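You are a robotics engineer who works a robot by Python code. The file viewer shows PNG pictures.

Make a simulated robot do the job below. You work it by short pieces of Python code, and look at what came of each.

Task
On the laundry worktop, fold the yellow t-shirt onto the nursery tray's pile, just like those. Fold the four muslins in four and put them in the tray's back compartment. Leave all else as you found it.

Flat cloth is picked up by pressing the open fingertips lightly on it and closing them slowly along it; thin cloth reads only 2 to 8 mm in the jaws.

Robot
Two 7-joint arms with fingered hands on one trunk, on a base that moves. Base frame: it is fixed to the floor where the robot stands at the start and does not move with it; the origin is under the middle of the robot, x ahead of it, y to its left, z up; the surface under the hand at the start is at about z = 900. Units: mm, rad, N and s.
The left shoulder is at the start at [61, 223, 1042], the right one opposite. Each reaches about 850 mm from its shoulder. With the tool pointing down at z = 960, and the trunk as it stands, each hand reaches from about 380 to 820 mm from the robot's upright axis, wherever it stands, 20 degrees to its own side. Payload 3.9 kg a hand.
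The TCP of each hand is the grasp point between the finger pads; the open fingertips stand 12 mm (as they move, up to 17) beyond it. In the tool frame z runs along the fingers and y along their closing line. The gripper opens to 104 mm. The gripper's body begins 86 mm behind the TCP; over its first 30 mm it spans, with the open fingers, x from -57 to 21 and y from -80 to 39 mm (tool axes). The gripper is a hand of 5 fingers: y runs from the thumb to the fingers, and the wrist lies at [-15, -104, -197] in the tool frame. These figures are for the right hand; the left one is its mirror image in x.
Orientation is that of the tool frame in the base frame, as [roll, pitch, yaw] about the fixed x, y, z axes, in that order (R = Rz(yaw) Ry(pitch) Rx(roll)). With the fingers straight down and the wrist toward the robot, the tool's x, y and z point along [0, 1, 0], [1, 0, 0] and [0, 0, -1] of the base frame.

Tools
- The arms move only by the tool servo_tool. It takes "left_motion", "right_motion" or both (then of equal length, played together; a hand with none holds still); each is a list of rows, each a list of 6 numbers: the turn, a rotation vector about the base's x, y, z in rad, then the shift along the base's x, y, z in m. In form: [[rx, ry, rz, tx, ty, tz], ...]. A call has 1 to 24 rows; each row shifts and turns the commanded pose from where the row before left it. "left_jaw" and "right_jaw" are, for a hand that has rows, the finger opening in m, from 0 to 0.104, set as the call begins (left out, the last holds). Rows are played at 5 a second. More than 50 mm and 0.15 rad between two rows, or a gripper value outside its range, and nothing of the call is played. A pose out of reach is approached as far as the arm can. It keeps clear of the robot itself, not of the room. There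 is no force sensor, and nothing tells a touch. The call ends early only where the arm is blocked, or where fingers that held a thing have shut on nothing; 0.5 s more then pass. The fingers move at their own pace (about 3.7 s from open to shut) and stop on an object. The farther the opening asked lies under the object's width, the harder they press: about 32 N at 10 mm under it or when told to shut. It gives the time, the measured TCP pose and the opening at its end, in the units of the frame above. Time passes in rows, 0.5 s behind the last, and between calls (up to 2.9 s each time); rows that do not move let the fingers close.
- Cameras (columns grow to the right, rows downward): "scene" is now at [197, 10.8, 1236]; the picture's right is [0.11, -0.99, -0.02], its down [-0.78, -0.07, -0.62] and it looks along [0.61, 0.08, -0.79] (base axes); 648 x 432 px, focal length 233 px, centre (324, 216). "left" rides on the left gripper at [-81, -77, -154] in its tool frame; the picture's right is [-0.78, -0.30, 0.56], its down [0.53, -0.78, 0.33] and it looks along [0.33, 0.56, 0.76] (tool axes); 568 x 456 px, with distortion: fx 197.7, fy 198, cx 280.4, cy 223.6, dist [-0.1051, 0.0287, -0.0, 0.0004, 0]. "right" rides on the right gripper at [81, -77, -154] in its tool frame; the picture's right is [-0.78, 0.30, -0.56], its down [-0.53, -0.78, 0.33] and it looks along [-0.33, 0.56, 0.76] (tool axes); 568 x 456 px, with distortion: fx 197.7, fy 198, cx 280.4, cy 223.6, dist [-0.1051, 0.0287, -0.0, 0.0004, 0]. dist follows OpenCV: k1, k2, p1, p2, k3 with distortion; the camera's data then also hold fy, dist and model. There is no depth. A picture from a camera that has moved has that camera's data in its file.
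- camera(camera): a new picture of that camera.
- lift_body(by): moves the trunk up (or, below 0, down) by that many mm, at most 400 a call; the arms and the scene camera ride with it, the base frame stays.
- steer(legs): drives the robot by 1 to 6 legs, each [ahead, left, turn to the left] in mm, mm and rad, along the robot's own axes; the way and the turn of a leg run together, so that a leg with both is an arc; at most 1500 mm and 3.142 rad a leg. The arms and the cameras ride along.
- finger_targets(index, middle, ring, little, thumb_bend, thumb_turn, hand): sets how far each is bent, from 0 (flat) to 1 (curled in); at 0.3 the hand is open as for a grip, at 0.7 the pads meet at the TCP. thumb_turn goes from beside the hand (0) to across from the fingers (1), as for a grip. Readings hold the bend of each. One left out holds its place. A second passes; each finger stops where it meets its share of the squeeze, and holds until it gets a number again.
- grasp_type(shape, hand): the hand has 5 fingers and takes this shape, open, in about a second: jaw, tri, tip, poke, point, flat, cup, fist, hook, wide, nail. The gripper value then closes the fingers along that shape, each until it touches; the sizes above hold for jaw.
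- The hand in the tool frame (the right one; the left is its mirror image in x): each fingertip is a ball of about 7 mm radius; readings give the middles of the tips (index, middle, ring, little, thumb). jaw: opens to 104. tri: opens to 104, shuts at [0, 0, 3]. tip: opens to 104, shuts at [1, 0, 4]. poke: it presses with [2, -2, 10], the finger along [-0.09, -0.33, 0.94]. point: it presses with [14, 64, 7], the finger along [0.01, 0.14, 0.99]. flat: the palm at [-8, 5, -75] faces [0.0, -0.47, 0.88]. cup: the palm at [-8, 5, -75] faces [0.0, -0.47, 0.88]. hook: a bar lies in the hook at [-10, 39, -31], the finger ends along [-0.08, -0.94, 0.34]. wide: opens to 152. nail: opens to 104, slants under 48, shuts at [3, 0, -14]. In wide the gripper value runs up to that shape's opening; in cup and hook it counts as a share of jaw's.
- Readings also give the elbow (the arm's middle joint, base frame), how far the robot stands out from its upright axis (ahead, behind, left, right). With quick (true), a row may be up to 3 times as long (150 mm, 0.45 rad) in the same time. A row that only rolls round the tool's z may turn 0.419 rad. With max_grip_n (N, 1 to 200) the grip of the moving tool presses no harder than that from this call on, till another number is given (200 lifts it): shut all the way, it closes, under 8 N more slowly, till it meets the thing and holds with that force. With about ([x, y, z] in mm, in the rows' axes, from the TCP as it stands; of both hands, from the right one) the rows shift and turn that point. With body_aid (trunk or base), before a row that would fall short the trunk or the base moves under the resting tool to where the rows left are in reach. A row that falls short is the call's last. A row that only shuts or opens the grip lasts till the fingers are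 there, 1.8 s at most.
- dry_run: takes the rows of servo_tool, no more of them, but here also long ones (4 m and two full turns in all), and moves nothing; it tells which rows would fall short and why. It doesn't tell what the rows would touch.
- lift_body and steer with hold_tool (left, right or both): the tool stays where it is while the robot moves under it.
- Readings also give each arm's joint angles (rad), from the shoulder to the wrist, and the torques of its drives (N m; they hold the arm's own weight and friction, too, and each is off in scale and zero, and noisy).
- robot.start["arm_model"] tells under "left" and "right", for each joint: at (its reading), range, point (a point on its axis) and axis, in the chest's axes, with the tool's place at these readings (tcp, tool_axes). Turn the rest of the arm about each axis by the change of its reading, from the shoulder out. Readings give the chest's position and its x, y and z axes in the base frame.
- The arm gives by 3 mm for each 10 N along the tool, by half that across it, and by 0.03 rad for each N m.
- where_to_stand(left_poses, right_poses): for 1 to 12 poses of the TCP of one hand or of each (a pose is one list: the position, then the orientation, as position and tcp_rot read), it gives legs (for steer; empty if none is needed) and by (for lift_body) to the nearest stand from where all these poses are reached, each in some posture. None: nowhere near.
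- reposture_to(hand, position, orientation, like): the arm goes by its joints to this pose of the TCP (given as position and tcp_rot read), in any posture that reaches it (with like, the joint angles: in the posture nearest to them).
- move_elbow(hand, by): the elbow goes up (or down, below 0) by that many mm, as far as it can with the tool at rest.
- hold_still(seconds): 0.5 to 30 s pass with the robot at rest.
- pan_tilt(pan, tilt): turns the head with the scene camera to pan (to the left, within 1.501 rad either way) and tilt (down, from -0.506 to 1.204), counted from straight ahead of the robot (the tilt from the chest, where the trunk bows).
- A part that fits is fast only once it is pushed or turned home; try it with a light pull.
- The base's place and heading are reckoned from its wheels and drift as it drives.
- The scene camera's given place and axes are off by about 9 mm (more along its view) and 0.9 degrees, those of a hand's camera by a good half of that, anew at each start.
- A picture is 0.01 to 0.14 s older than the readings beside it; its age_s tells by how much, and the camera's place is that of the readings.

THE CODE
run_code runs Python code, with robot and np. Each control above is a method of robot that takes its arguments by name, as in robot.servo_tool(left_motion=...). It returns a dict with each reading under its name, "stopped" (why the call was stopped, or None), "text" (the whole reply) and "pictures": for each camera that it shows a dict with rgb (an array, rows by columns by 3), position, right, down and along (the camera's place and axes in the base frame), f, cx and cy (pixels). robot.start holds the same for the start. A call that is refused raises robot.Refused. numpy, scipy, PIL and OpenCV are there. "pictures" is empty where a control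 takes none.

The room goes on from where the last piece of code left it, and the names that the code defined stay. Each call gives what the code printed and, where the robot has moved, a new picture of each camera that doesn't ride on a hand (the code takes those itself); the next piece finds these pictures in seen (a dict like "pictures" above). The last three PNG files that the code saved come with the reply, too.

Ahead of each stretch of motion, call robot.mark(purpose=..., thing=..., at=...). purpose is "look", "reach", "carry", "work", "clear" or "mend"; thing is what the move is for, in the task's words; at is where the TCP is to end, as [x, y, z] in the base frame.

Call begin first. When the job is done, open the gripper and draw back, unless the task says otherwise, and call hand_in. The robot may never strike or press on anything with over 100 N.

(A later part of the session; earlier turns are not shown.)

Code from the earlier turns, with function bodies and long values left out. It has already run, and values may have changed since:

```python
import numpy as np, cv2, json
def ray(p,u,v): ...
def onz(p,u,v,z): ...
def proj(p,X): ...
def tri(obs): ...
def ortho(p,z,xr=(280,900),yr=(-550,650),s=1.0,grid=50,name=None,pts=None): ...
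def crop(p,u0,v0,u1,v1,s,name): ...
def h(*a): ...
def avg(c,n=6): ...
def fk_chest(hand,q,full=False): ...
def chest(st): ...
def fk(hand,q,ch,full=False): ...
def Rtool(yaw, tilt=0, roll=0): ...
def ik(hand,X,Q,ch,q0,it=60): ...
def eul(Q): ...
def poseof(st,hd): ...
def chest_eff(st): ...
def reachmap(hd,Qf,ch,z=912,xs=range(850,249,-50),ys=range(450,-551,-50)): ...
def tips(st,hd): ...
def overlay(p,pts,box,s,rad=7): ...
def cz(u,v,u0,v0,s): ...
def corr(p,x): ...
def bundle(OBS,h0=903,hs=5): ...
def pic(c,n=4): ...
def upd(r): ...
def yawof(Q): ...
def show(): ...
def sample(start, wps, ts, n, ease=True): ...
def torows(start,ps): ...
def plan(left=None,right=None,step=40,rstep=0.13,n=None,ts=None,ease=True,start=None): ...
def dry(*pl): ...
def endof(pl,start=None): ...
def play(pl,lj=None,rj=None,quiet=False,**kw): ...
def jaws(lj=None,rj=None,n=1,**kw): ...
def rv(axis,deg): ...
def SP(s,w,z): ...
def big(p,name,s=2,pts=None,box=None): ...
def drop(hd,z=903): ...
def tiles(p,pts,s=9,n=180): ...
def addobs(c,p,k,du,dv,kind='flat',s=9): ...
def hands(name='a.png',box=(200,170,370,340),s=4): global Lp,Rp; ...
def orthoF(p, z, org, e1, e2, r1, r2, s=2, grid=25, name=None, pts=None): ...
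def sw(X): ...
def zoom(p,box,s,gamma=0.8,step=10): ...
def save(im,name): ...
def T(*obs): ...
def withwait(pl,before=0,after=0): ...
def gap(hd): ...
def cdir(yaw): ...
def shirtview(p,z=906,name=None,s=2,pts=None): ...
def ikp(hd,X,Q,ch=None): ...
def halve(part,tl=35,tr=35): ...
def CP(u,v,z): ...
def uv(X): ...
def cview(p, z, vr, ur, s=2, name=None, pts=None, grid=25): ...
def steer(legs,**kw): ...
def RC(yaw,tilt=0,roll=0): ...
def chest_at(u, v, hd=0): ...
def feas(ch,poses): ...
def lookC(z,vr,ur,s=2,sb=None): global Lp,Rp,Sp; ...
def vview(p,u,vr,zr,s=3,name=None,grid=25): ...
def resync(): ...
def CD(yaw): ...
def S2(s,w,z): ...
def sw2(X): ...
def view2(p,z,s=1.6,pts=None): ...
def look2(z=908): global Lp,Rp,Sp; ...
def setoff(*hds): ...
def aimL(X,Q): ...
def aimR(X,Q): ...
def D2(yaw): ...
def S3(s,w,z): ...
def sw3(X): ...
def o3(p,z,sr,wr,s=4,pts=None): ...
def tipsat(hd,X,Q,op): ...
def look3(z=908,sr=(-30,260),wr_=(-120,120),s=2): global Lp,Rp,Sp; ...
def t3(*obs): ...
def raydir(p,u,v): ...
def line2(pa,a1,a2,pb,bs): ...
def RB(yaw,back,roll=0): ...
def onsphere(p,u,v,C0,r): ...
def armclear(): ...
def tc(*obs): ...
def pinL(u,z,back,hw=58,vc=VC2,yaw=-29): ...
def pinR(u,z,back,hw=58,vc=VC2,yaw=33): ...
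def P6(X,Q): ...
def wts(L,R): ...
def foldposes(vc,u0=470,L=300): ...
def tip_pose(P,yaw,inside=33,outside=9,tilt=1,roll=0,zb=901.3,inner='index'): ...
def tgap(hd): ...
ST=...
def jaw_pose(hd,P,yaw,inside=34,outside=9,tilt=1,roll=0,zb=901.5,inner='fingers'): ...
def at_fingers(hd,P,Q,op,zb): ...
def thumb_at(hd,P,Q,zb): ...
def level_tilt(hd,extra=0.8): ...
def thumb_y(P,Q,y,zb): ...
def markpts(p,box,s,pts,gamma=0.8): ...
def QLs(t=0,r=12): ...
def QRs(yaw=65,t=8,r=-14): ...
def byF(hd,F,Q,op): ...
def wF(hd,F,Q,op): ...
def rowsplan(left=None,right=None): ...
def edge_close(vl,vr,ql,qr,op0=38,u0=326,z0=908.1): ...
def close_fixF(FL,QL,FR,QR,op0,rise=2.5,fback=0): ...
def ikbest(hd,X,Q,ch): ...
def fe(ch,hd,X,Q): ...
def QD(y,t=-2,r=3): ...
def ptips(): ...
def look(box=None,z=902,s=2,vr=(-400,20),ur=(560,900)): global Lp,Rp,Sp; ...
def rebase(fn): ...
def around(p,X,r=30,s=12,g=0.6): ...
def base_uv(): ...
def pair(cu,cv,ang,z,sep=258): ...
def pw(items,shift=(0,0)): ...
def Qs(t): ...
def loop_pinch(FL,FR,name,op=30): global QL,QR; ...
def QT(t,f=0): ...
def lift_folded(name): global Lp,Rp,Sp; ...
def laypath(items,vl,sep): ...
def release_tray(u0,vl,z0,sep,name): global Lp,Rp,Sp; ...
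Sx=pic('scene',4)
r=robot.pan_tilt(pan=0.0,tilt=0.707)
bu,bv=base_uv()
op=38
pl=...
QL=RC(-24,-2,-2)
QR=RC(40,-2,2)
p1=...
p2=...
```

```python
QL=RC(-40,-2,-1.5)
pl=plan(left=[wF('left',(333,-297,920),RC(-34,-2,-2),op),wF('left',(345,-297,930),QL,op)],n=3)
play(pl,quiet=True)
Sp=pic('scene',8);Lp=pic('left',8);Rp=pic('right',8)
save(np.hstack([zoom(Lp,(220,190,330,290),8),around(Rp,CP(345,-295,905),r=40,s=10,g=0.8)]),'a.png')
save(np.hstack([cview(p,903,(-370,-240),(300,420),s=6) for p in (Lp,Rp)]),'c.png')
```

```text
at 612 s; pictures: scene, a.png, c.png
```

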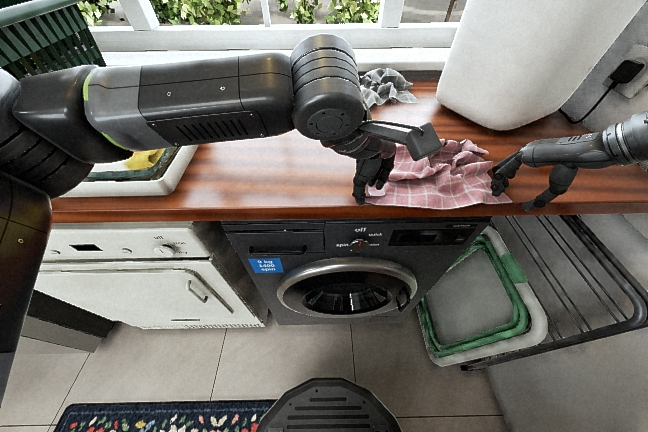

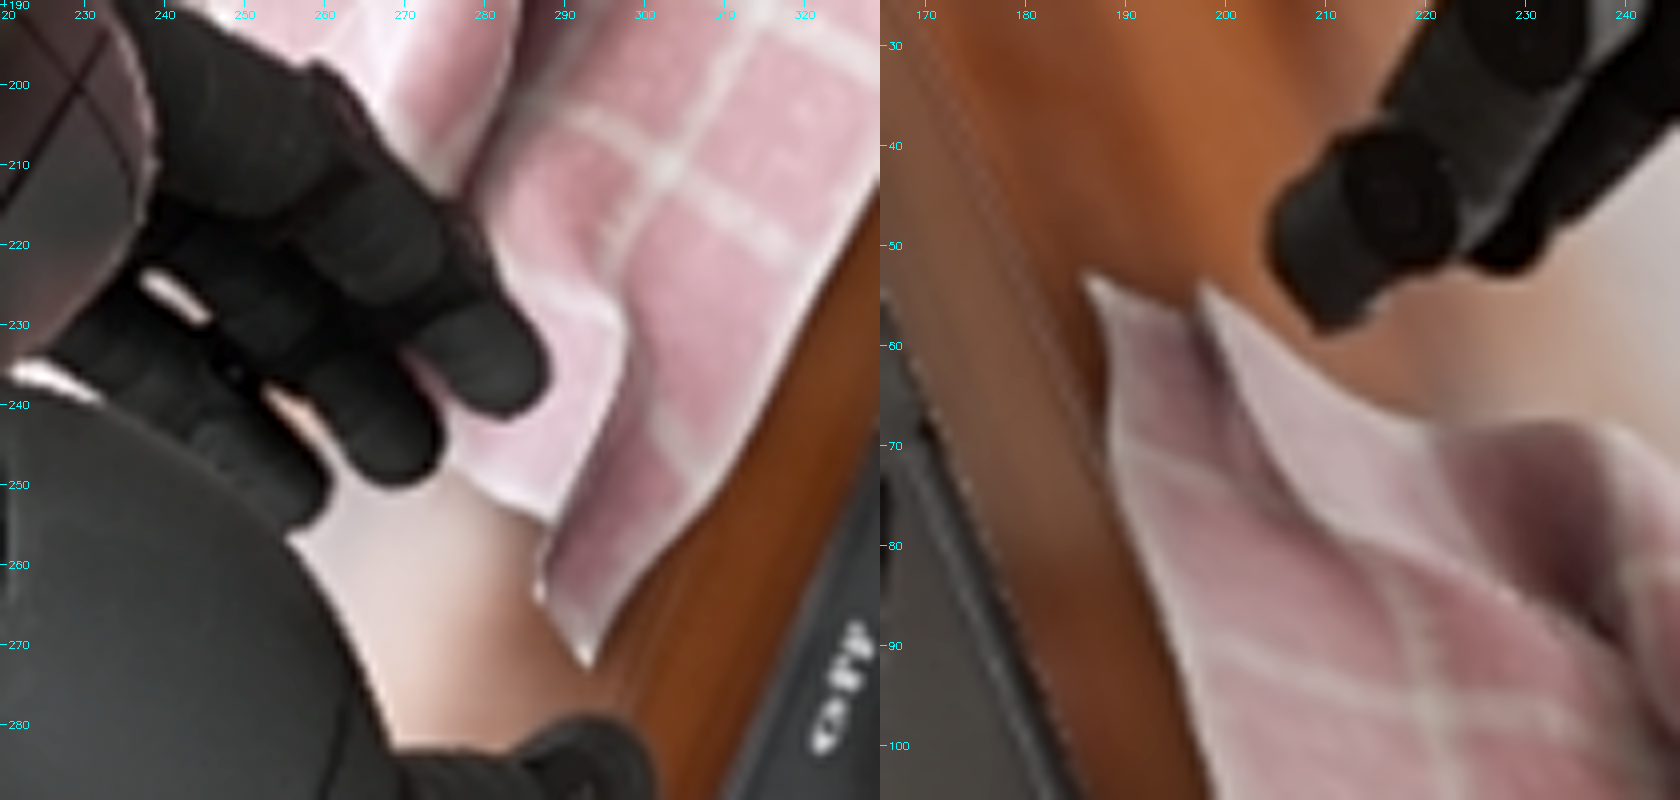

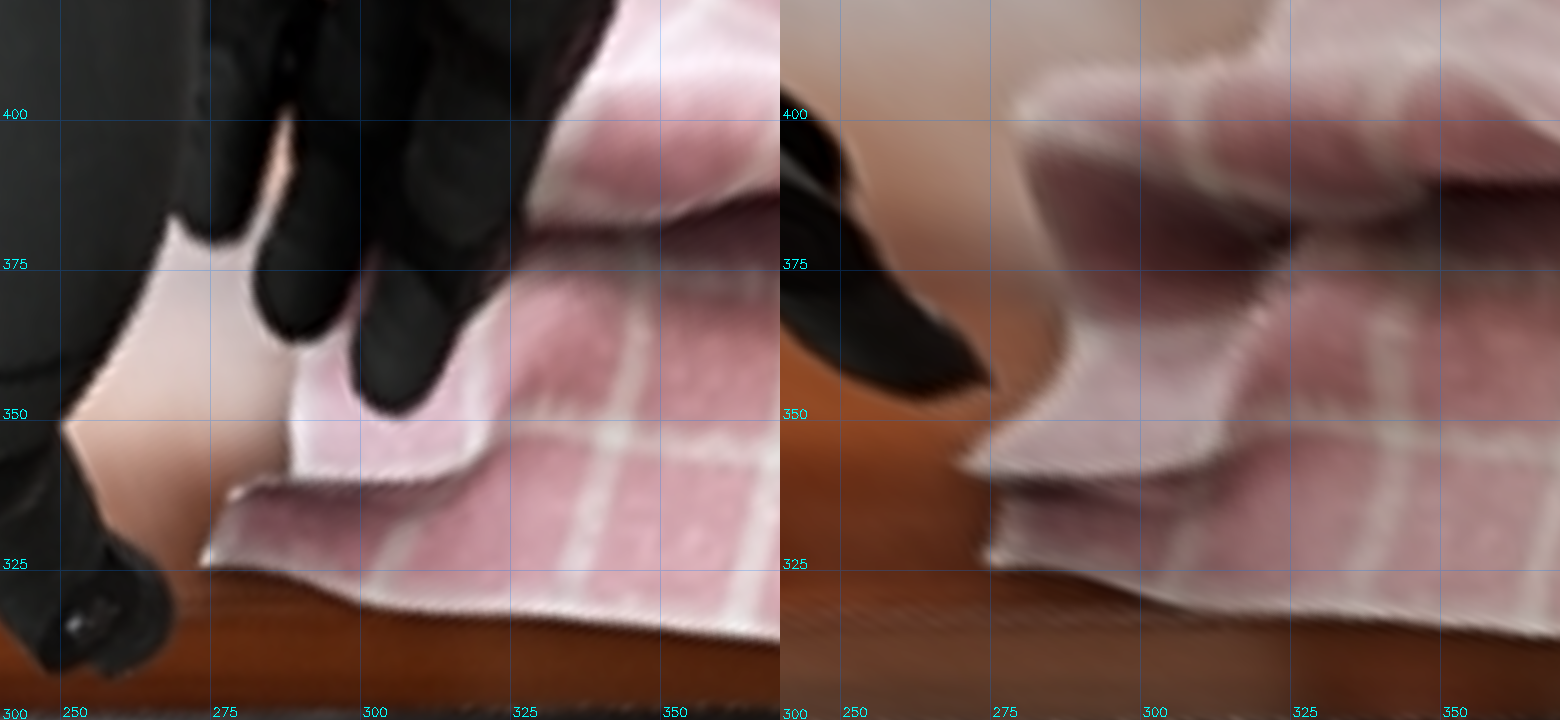

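```python
QL=RC(-34,-2,-1.5)
L=[wF('left',F,QL,op) for F in [(353,-297,922),(354,-297,912),(349,-297,910.3),(342,-297,910.3),(335,-296,910.2),(329,-296,910),(326,-296,908.6),(326,-296,907.2)]]
R=[wF('right',(u,-543,907),QR,op) for u in (346,346,343,339,334,329,326,325)]
play(rowsplan(L,R));ptips()
Sp=pic('scene',8);Lp=pic('left',8);Rp=pic('right',8)
save(np.hstack([zoom(Lp,(220,200,330,300),8),zoom(Rp,(230,200,340,300),8)]),'a.png')
save(np.hstack([cview(p,903,(-600,-240),(270,420),s=2.4) for p in (Lp,Rp)]),'c.png')
```

```text
left pos [ 371.1 -185.7  913.3] err [-3.1  5.5  3.2] rot err [-0.1 -1.  -0.2] yaw -18 w 38.8 tipz [901.8 901.5 904.3 916.7 903.5] q [ 1.96  0.3  -1.58  1.89  1.24 -1.22  1.11]
right pos [ 449.4 -448.6  913. ] err [-3.2  4.1  2.2] rot err [ 0.7 -0.9 -0.1] yaw 56 w 38.8 tipz [901.8 901.2 905.2 916.  903.4] q [ 2.28  1.44 -1.93  1.91  1.87 -1.1  -0.26]
clock 613.5 stopped None
left [[321.1, -303.1, 908.8], [331.2, -288.2, 908.5], [340.7, -274.5, 911.3], [351.6, -264.6, 923.7], [281.2, -268.3, 910.5]]
right [[319.4, -536.8, 908.8], [331.2, -549.2, 908.2], [341.2, -560.9, 912.2], [353.1, -572.5, 923.0], [283.1, -574.9, 910.4]]
at 614 s; pictures: scene, a.png, c.png
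```

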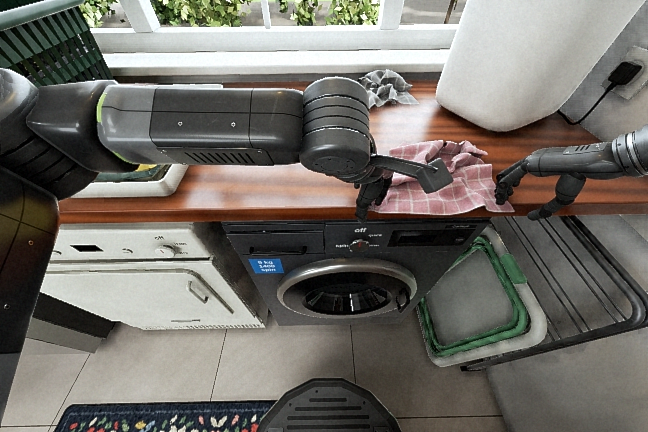

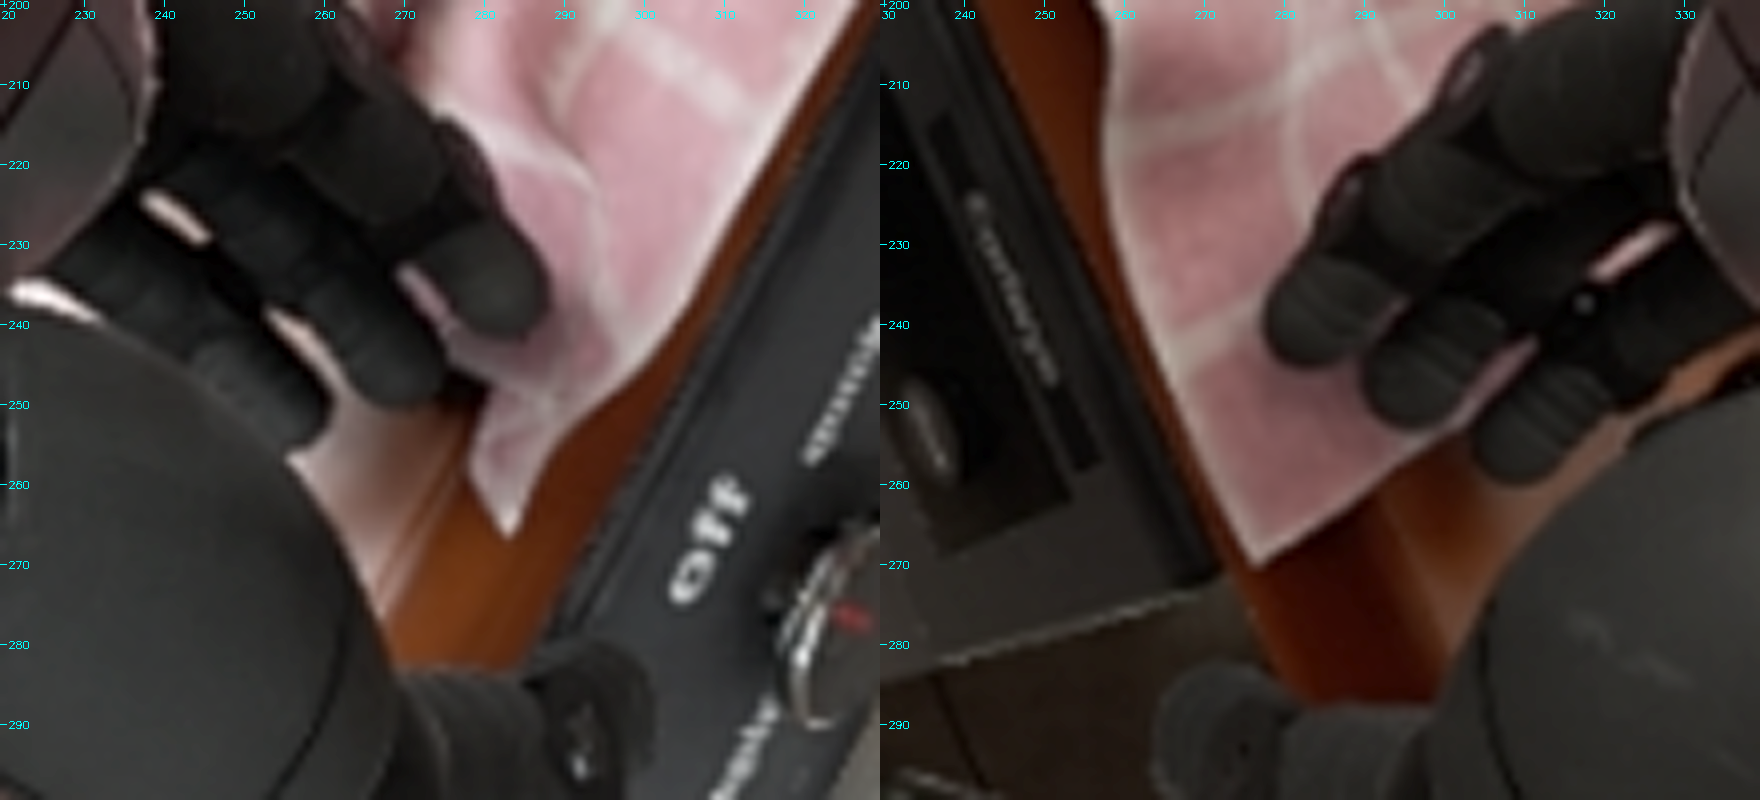

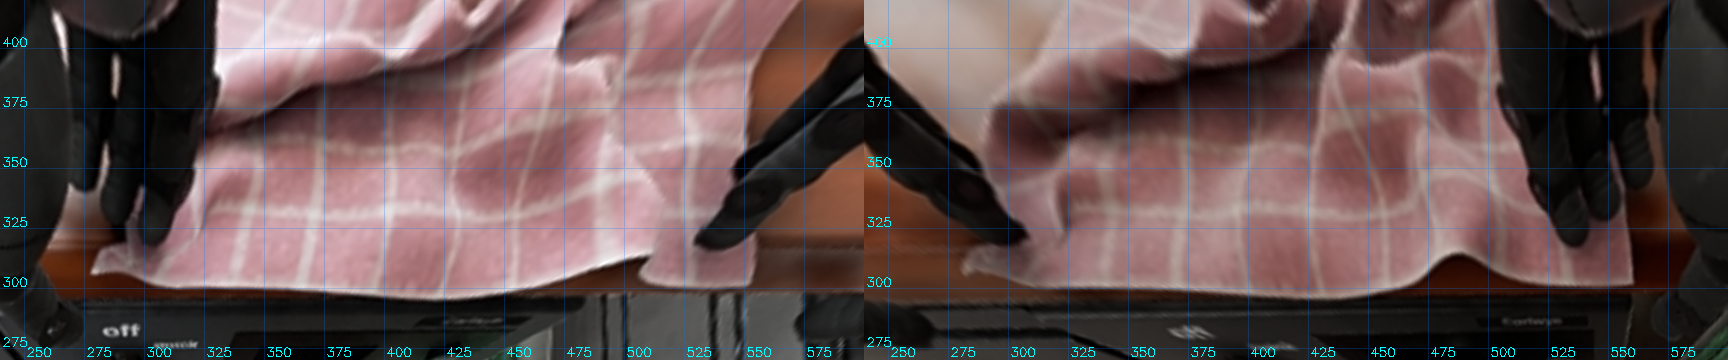

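```python
def edge_half(vl,vr,yl,yr,u0=324,z=907.8,tl=30,tr=30,op0=38):
    global QL,QR
    QL=RC(yl,tl);QR=RC(yr,tr)
    p1=plan(left=[wF('left',(u0,vl,z-0.3),RC(yl,tl/2),op0),wF('left',(u0,vl,z),QL,op0)],right=[wF('right',(u0,vr,z-0.3),RC(yr,tr/2),op0),wF('right',(u0,vr,z),QR,op0)],rstep=0.115)
    if not dry(p1): return False
    play(p1,quiet=True);ptips();hands('a.png')
    os_=(34,28.4,22.8,18,17)
    play(withwait(rowsplan([wF('left',(u0,vl,z),QL,o) for o in os_],[wF('right',(u0,vr,z),QR,o) for o in os_]),after=1),lj=17,rj=17);ptips();hands('b.png')
    return True
def edge_shut(vl,vr,u0=324):
    P=((u0-.5,908.6,12.5),(u0-1,910.4,7.5),(u0-1.5,913,3.5))
    play(withwait(rowsplan([wF('left',(u,vl,z),QL,o) for u,z,o in P] if vl is not None else None,[wF('right',(u,vr,z),QR,o) for u,z,o in P] if vr is not None else None),after=2),lj=0 if vl is not None else None,rj=0 if vr is not None else None,max_grip_n=14)
    ptips();print(gap('left'),gap('right'));hands('c.png')
robot.mark(purpose='reach',thing='pink muslin',at=CP(315,-420,915).tolist())
edge_half(-298,-543,-36,40)
```

```text
DRY 6 rows: every row is in reach
left [[318.1, -304.5, 908.2], [327.3, -289.8, 908.5], [337.1, -275.6, 911.1], [342.4, -262.1, 923.8], [284.8, -272.6, 882.1]]
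right [[318.4, -536.6, 908.0], [330.0, -549.0, 908.7], [338.1, -562.2, 912.8], [345.0, -577.5, 923.3], [287.4, -570.2, 882.0]]
left pos [ 378.8 -190.9  903.7] err [-4.1  5.5  2.2] rot err [-0.1 -0.7  0. ] yaw -20 w 16.8 tipz [901.  901.  905.3 916.5 885.7] q [ 1.77  0.42 -1.67  2.22  0.34 -1.17  1.49]
right pos [ 453.4 -441.   904.5] err [-4.   3.1  2.2] rot err [ 0.6 -1.1 -0.3] yaw 57 w 12.8 tipz [900.2 901.8 902.6 914.1 891.8] q [ 2.22  1.74 -2.06  2.03  2.22 -0.54 -0.81]
clock 616.9 stopped None
left [[317.7, -304.0, 908.0], [328.8, -291.5, 908.0], [336.5, -276.4, 912.3], [341.0, -262.1, 923.5], [298.8, -283.3, 892.7]]
right [[314.3, -539.9, 907.2], [326.4, -552.3, 908.8], [332.7, -567.0, 909.6], [339.0, -581.2, 921.1], [303.7, -556.5, 898.8]]
at 617 s; pictures: scene, a.png, b.png
```

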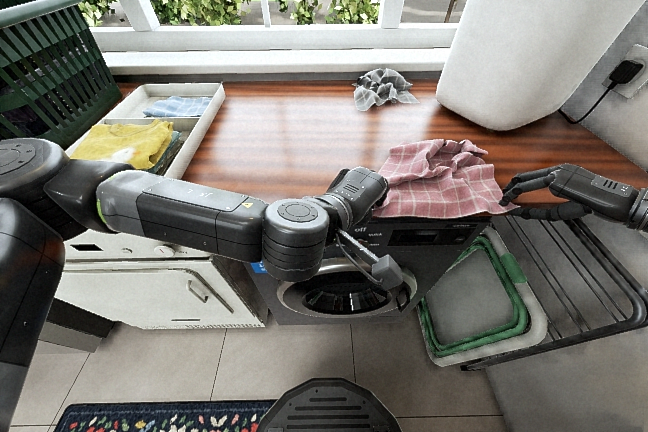

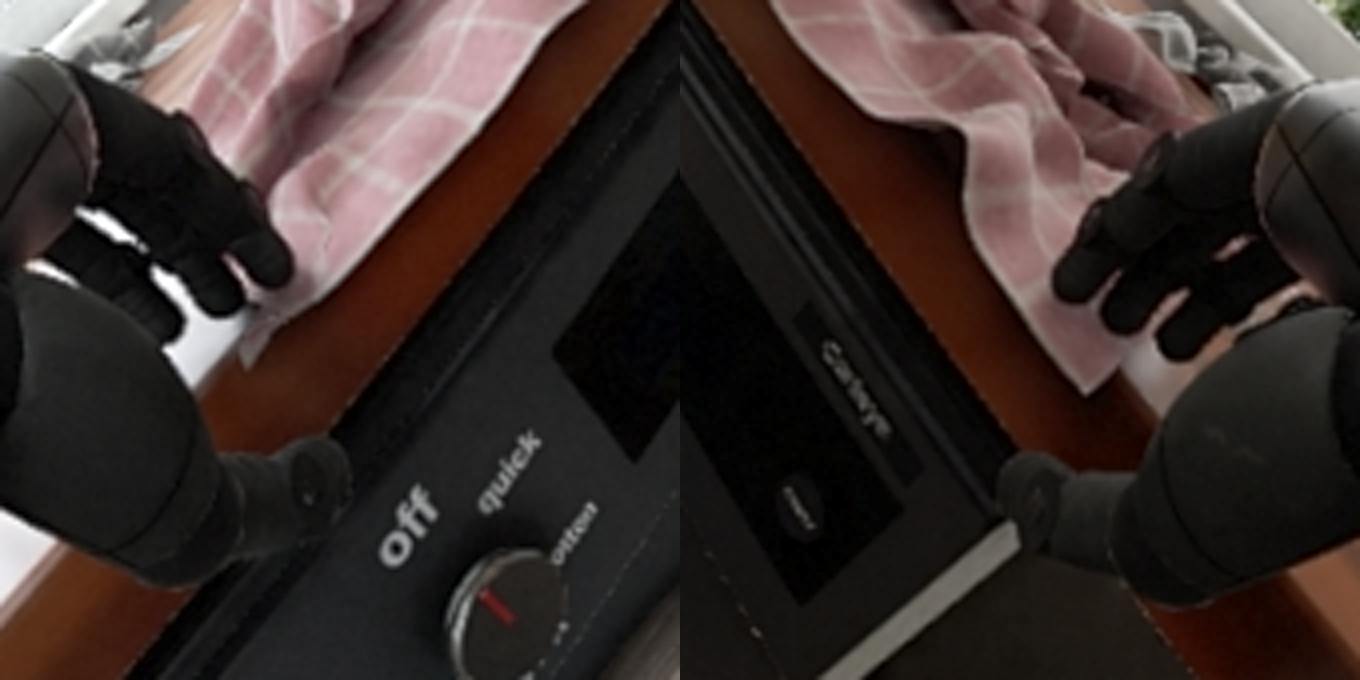

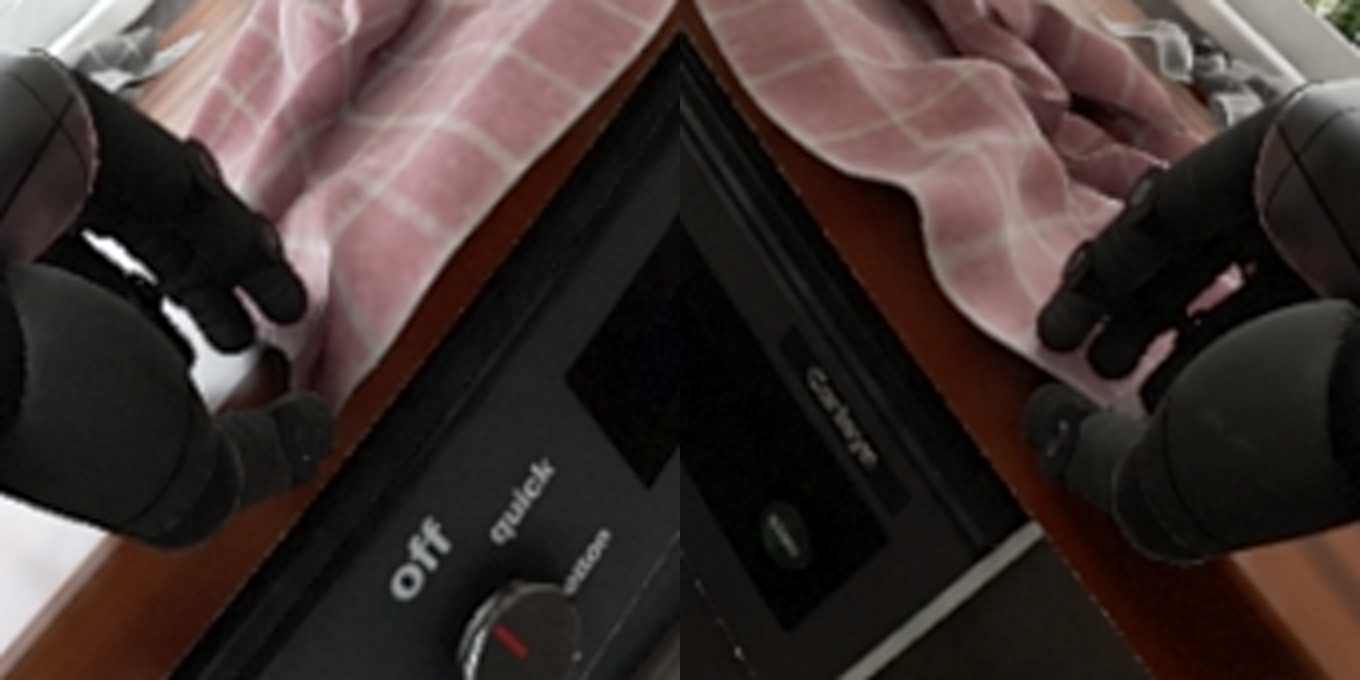

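```python
Sp=pic('scene',8);Lp=pic('left',10);Rp=pic('right',10)
save(np.hstack([zoom(Lp,(255,220,335,300),10,gamma=0.55),around(Rp,CP(310,-290,900),r=32,s=12,g=0.55).copy() if False else cv2.resize(around(Rp,CP(310,-290,900),r=32,s=12,g=0.55),(800,800))]),'a.png')
print(proj(Rp,CP(310,-290,900)))
```

```text
[168.55158616 119.49487747]
at 617 s; pictures: a.png
```

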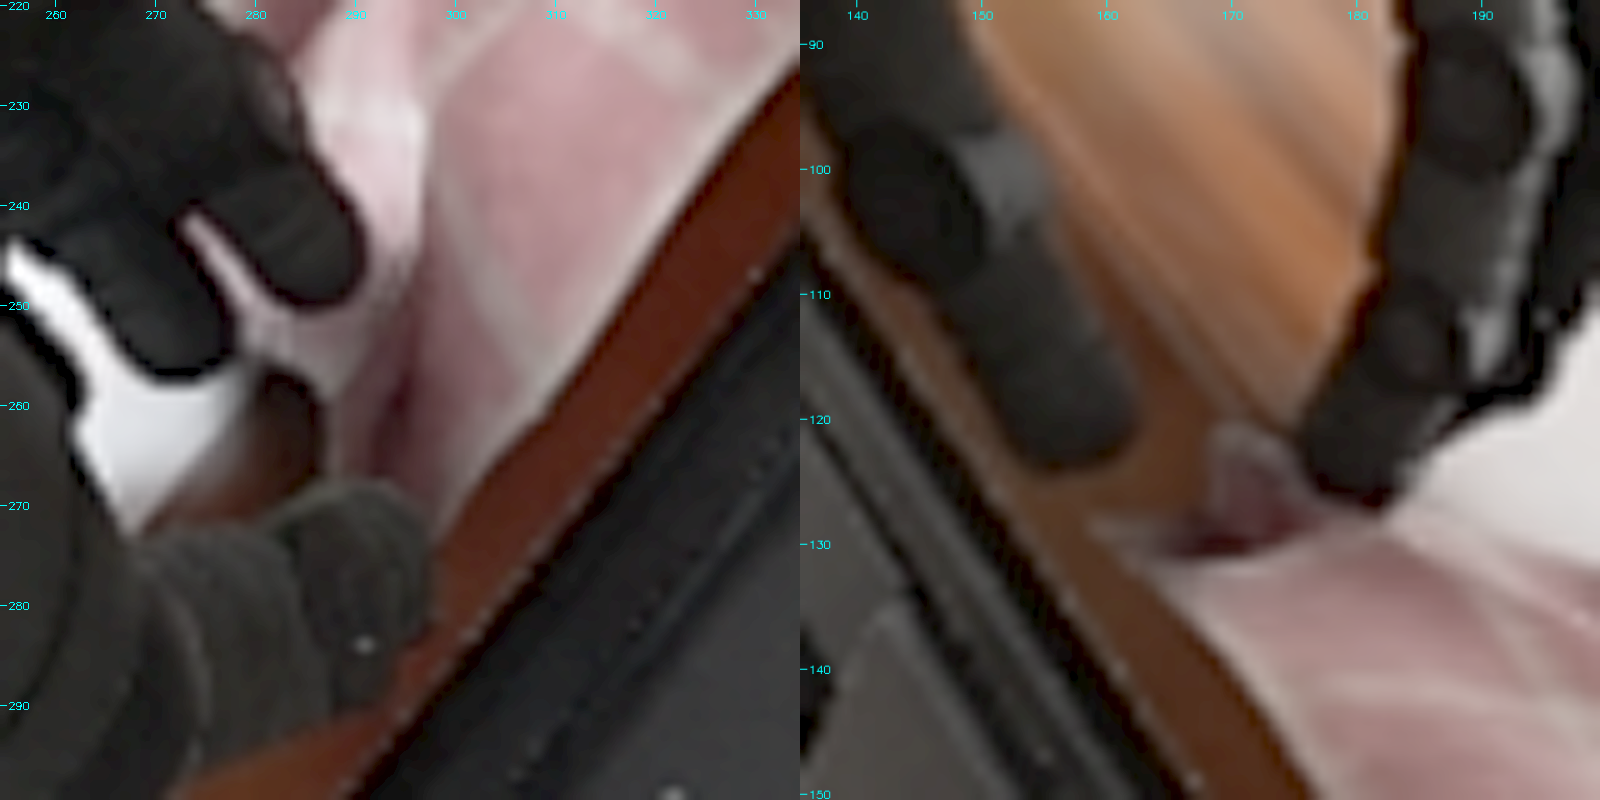

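```python
print(tc((Lp,293,277),(Rp,159,128)))
robot.mark(purpose='mend',thing='pink muslin',at=CP(315,-298,915).tolist())
L=[wF('left',F,QL,o) for F,o in [((324,-298,907.4),22),((326,-298,907.2),27.6),((330,-298,907),33),((335,-298,907),36),((340,-298,907),36),((340,-298,907),36),((339,-299,915),36),((332,-302,917),36)]]
P=((323.5,908.6,9),(323,910.4,5),(322.5,913,3.5))+((322.5,913,3.5),)*5
R=[wF('right',(u,-543,z),QR,o) for u,z,o in P]
play(rowsplan(L,R),lj=36,rj=0,max_grip_n=14);ptips();print(gap('right'))
Sp=pic('scene',8);Lp=pic('left',10);Rp=pic('right',10)
save(np.hstack([zoom(Lp,(245,210,335,300),9,gamma=0.55),cv2.resize(around(Rp,CP(315,-290,900),r=32,s=12,g=0.55),(810,810))]),'a.png')
save(np.hstack([cview(p,901,(-350,-250),(280,370),s=8) for p in (Lp,Rp)]),'c.png')
```

```text
([306.0, -286.0, 883.0], array([1.7, 1.7]))
left pos [ 379.9 -189.3  908. ] err [-4.1  5.9  2.1] rot err [-0.1 -0.6 -0. ] yaw -20 w 34.8 tipz [910.2 909.5 914.4 925.5 885.1] q [ 1.78  0.43 -1.67  2.22  0.35 -1.16  1.49]
right pos [ 455.5 -435.9  912.4] err [-3.6  3.8  1.5] rot err [ 0.5 -1.  -0.3] yaw 57 w 5.6 tipz [907.8 907.6 907.7 918.9 903.9] q [ 2.3   1.73 -2.11  2.03  2.17 -0.55 -0.75]
clock 619.3 stopped None
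left [[326.8, -308.2, 917.2], [336.3, -294.2, 916.5], [345.4, -279.8, 921.4], [349.8, -265.3, 932.5], [293.5, -277.2, 892.1]]
right [[315.0, -535.5, 914.8], [325.7, -550.6, 914.6], [332.9, -565.6, 914.7], [339.8, -580.3, 925.9], [310.7, -548.2, 910.9]]
[11.8 10.4]
at 619 s; pictures: scene, a.png, c.png
```

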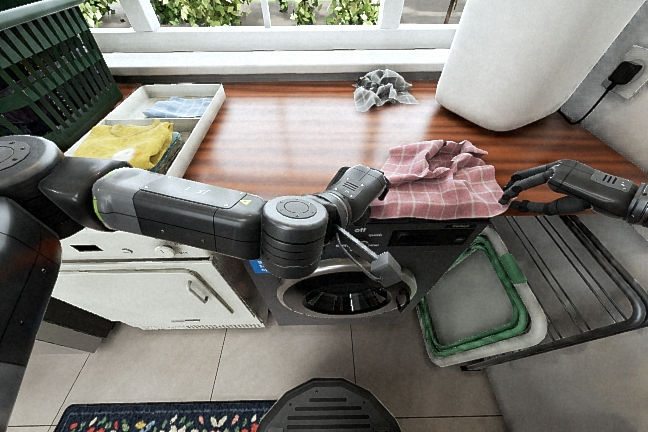

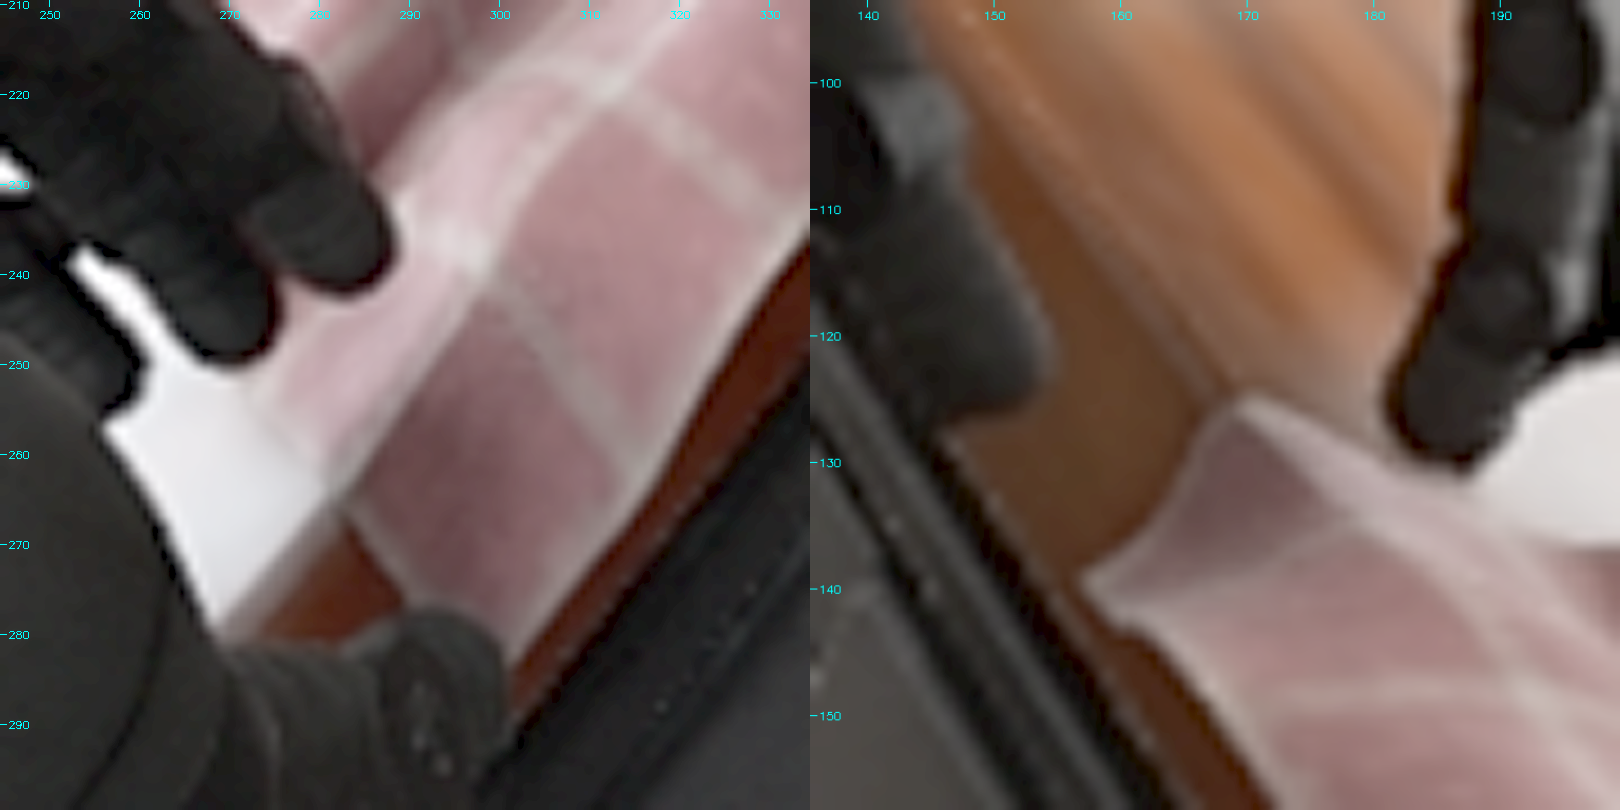

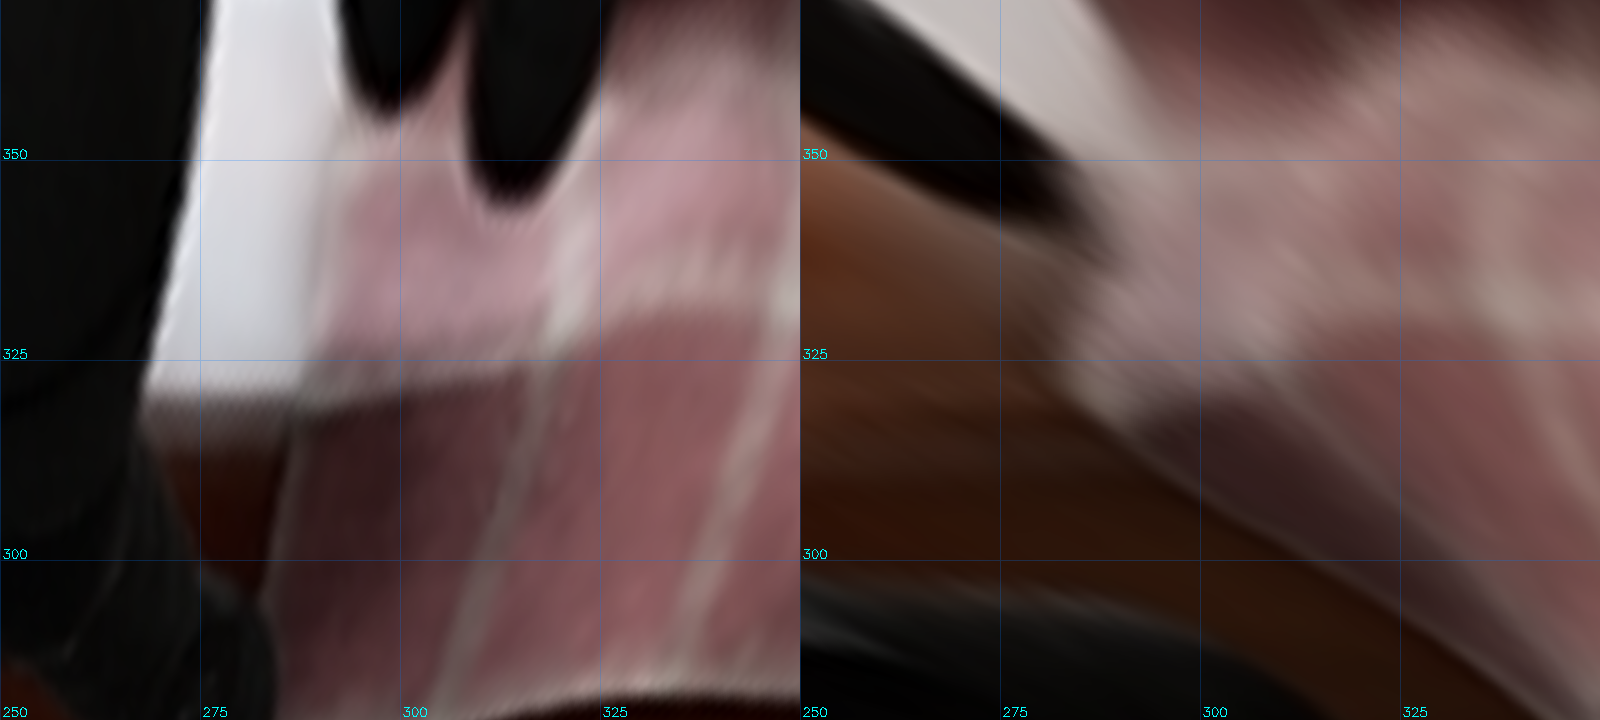

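```python
L=[wF('left',F,QL,36) for F in [(329,-305,912),(329,-305,906.7),(329,-305,906.7),(334,-305,906.7),(339,-305,906.7),(344,-305,906.7),(344,-305,906.7),(343,-305,915),(333,-303,917)]]
play(rowsplan(L,None));ptips();print(gap('right'))
Sp=pic('scene',8);Lp=pic('left',10);Rp=pic('right',10)
save(np.hstack([zoom(Lp,(245,210,335,300),9,gamma=0.55),cv2.resize(around(Rp,CP(315,-290,900),r=32,s=12,g=0.55),(810,810))]),'a.png')
save(np.hstack([cview(p,901,(-350,-250),(280,370),s=8) for p in (Lp,Rp)]),'c.png')
```

```text
left pos [ 381.6 -190.4  908.3] err [-3.6  5.5  2.4] rot err [-0.2 -0.7  0. ] yaw -20 w 35.6 tipz [910.5 909.9 914.7 925.8 885.3] q [ 1.78  0.42 -1.67  2.21  0.35 -1.16  1.49]
right pos [ 455.4 -435.8  912.5] err [-3.7  3.9  1.6] rot err [ 0.5 -1.  -0.3] yaw 57 w 4.8 tipz [906.4 907.5 907.8 919.  904. ] q [ 2.3   1.73 -2.11  2.03  2.18 -0.55 -0.75]
clock 621.6 stopped None
left [[328.1, -309.7, 917.5], [337.6, -295.7, 916.9], [346.7, -281.3, 921.7], [351.1, -266.7, 932.8], [294.8, -278.8, 892.3]]
right [[315.5, -535.4, 913.4], [325.1, -551.3, 914.5], [332.9, -565.5, 914.8], [339.7, -580.2, 926.0], [310.6, -548.0, 911.0]]
[11.4  9.5]
at 622 s; pictures: scene, a.png, c.png
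```

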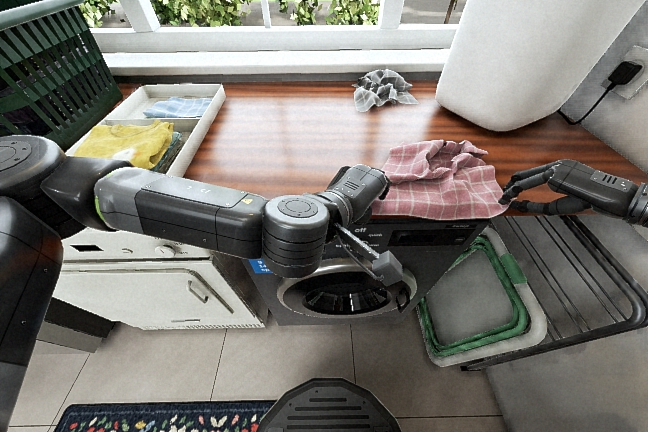

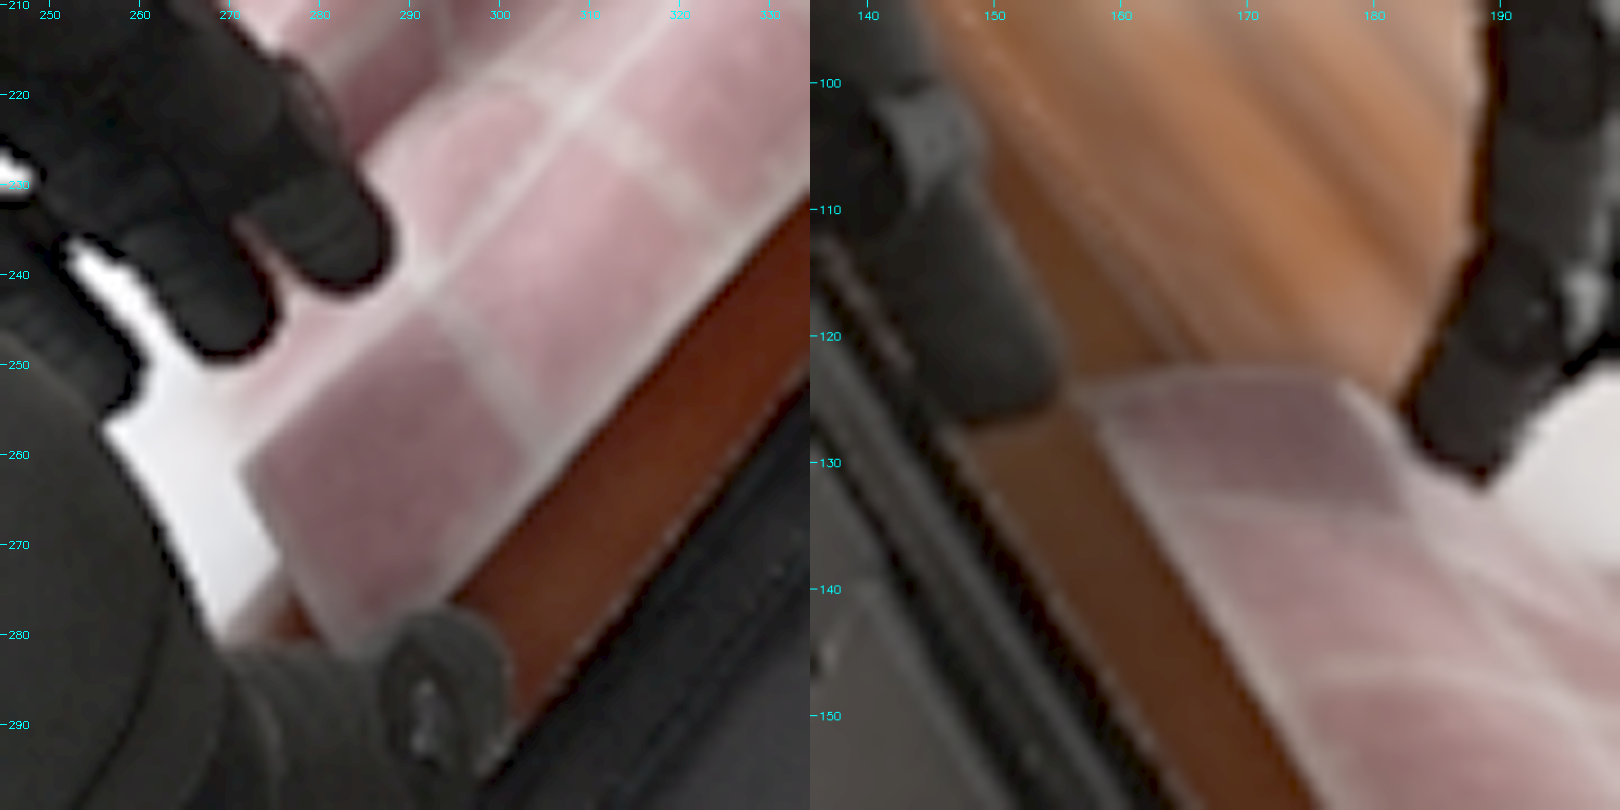

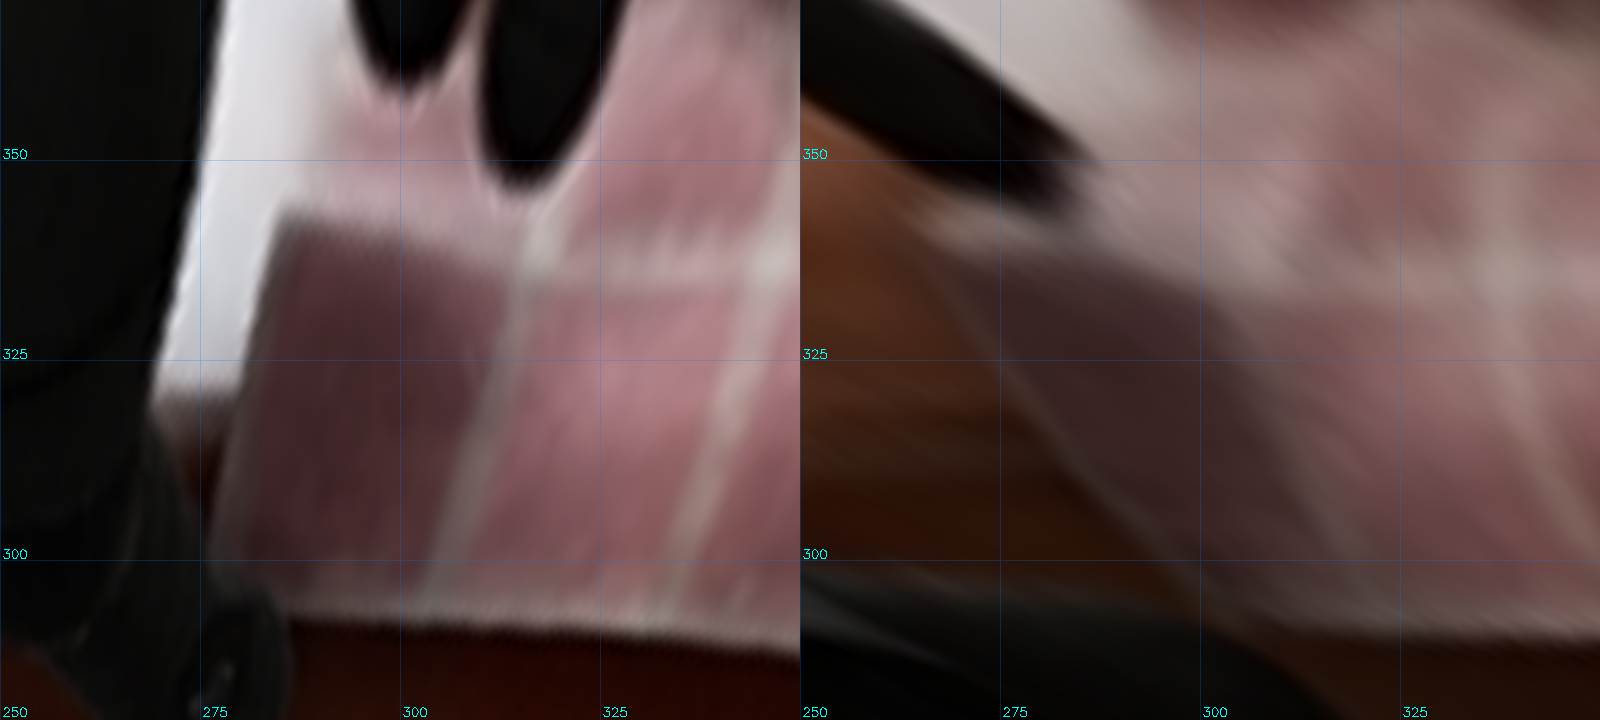

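```python
L=[wF('left',F,QL,36) for F in [(329,-300,914),(327.5,-298,910),(327,-298,907.2),(327,-298,907.2)]]
play(rowsplan(L,None),quiet=True);ptips()
Lp=pic('left',10);Rp=pic('right',10)
save(np.hstack([zoom(Lp,(245,210,335,300),9,gamma=0.55),cv2.resize(around(Rp,CP(315,-290,900),r=32,s=12,g=0.55),(810,810))]),'a.png')
save(np.hstack([cview(p,901,(-350,-250),(280,370),s=8) for p in (Lp,Rp)]),'c.png')
```

```text
left [[321.6, -304.5, 907.7], [332.3, -290.8, 908.3], [340.1, -276.1, 912.0], [344.5, -261.6, 923.1], [288.3, -273.7, 882.5]]
right [[315.4, -535.4, 913.5], [325.0, -551.3, 914.6], [332.8, -565.5, 914.9], [339.7, -580.2, 926.1], [310.5, -548.0, 911.1]]
at 623 s; pictures: scene, a.png, c.png
```

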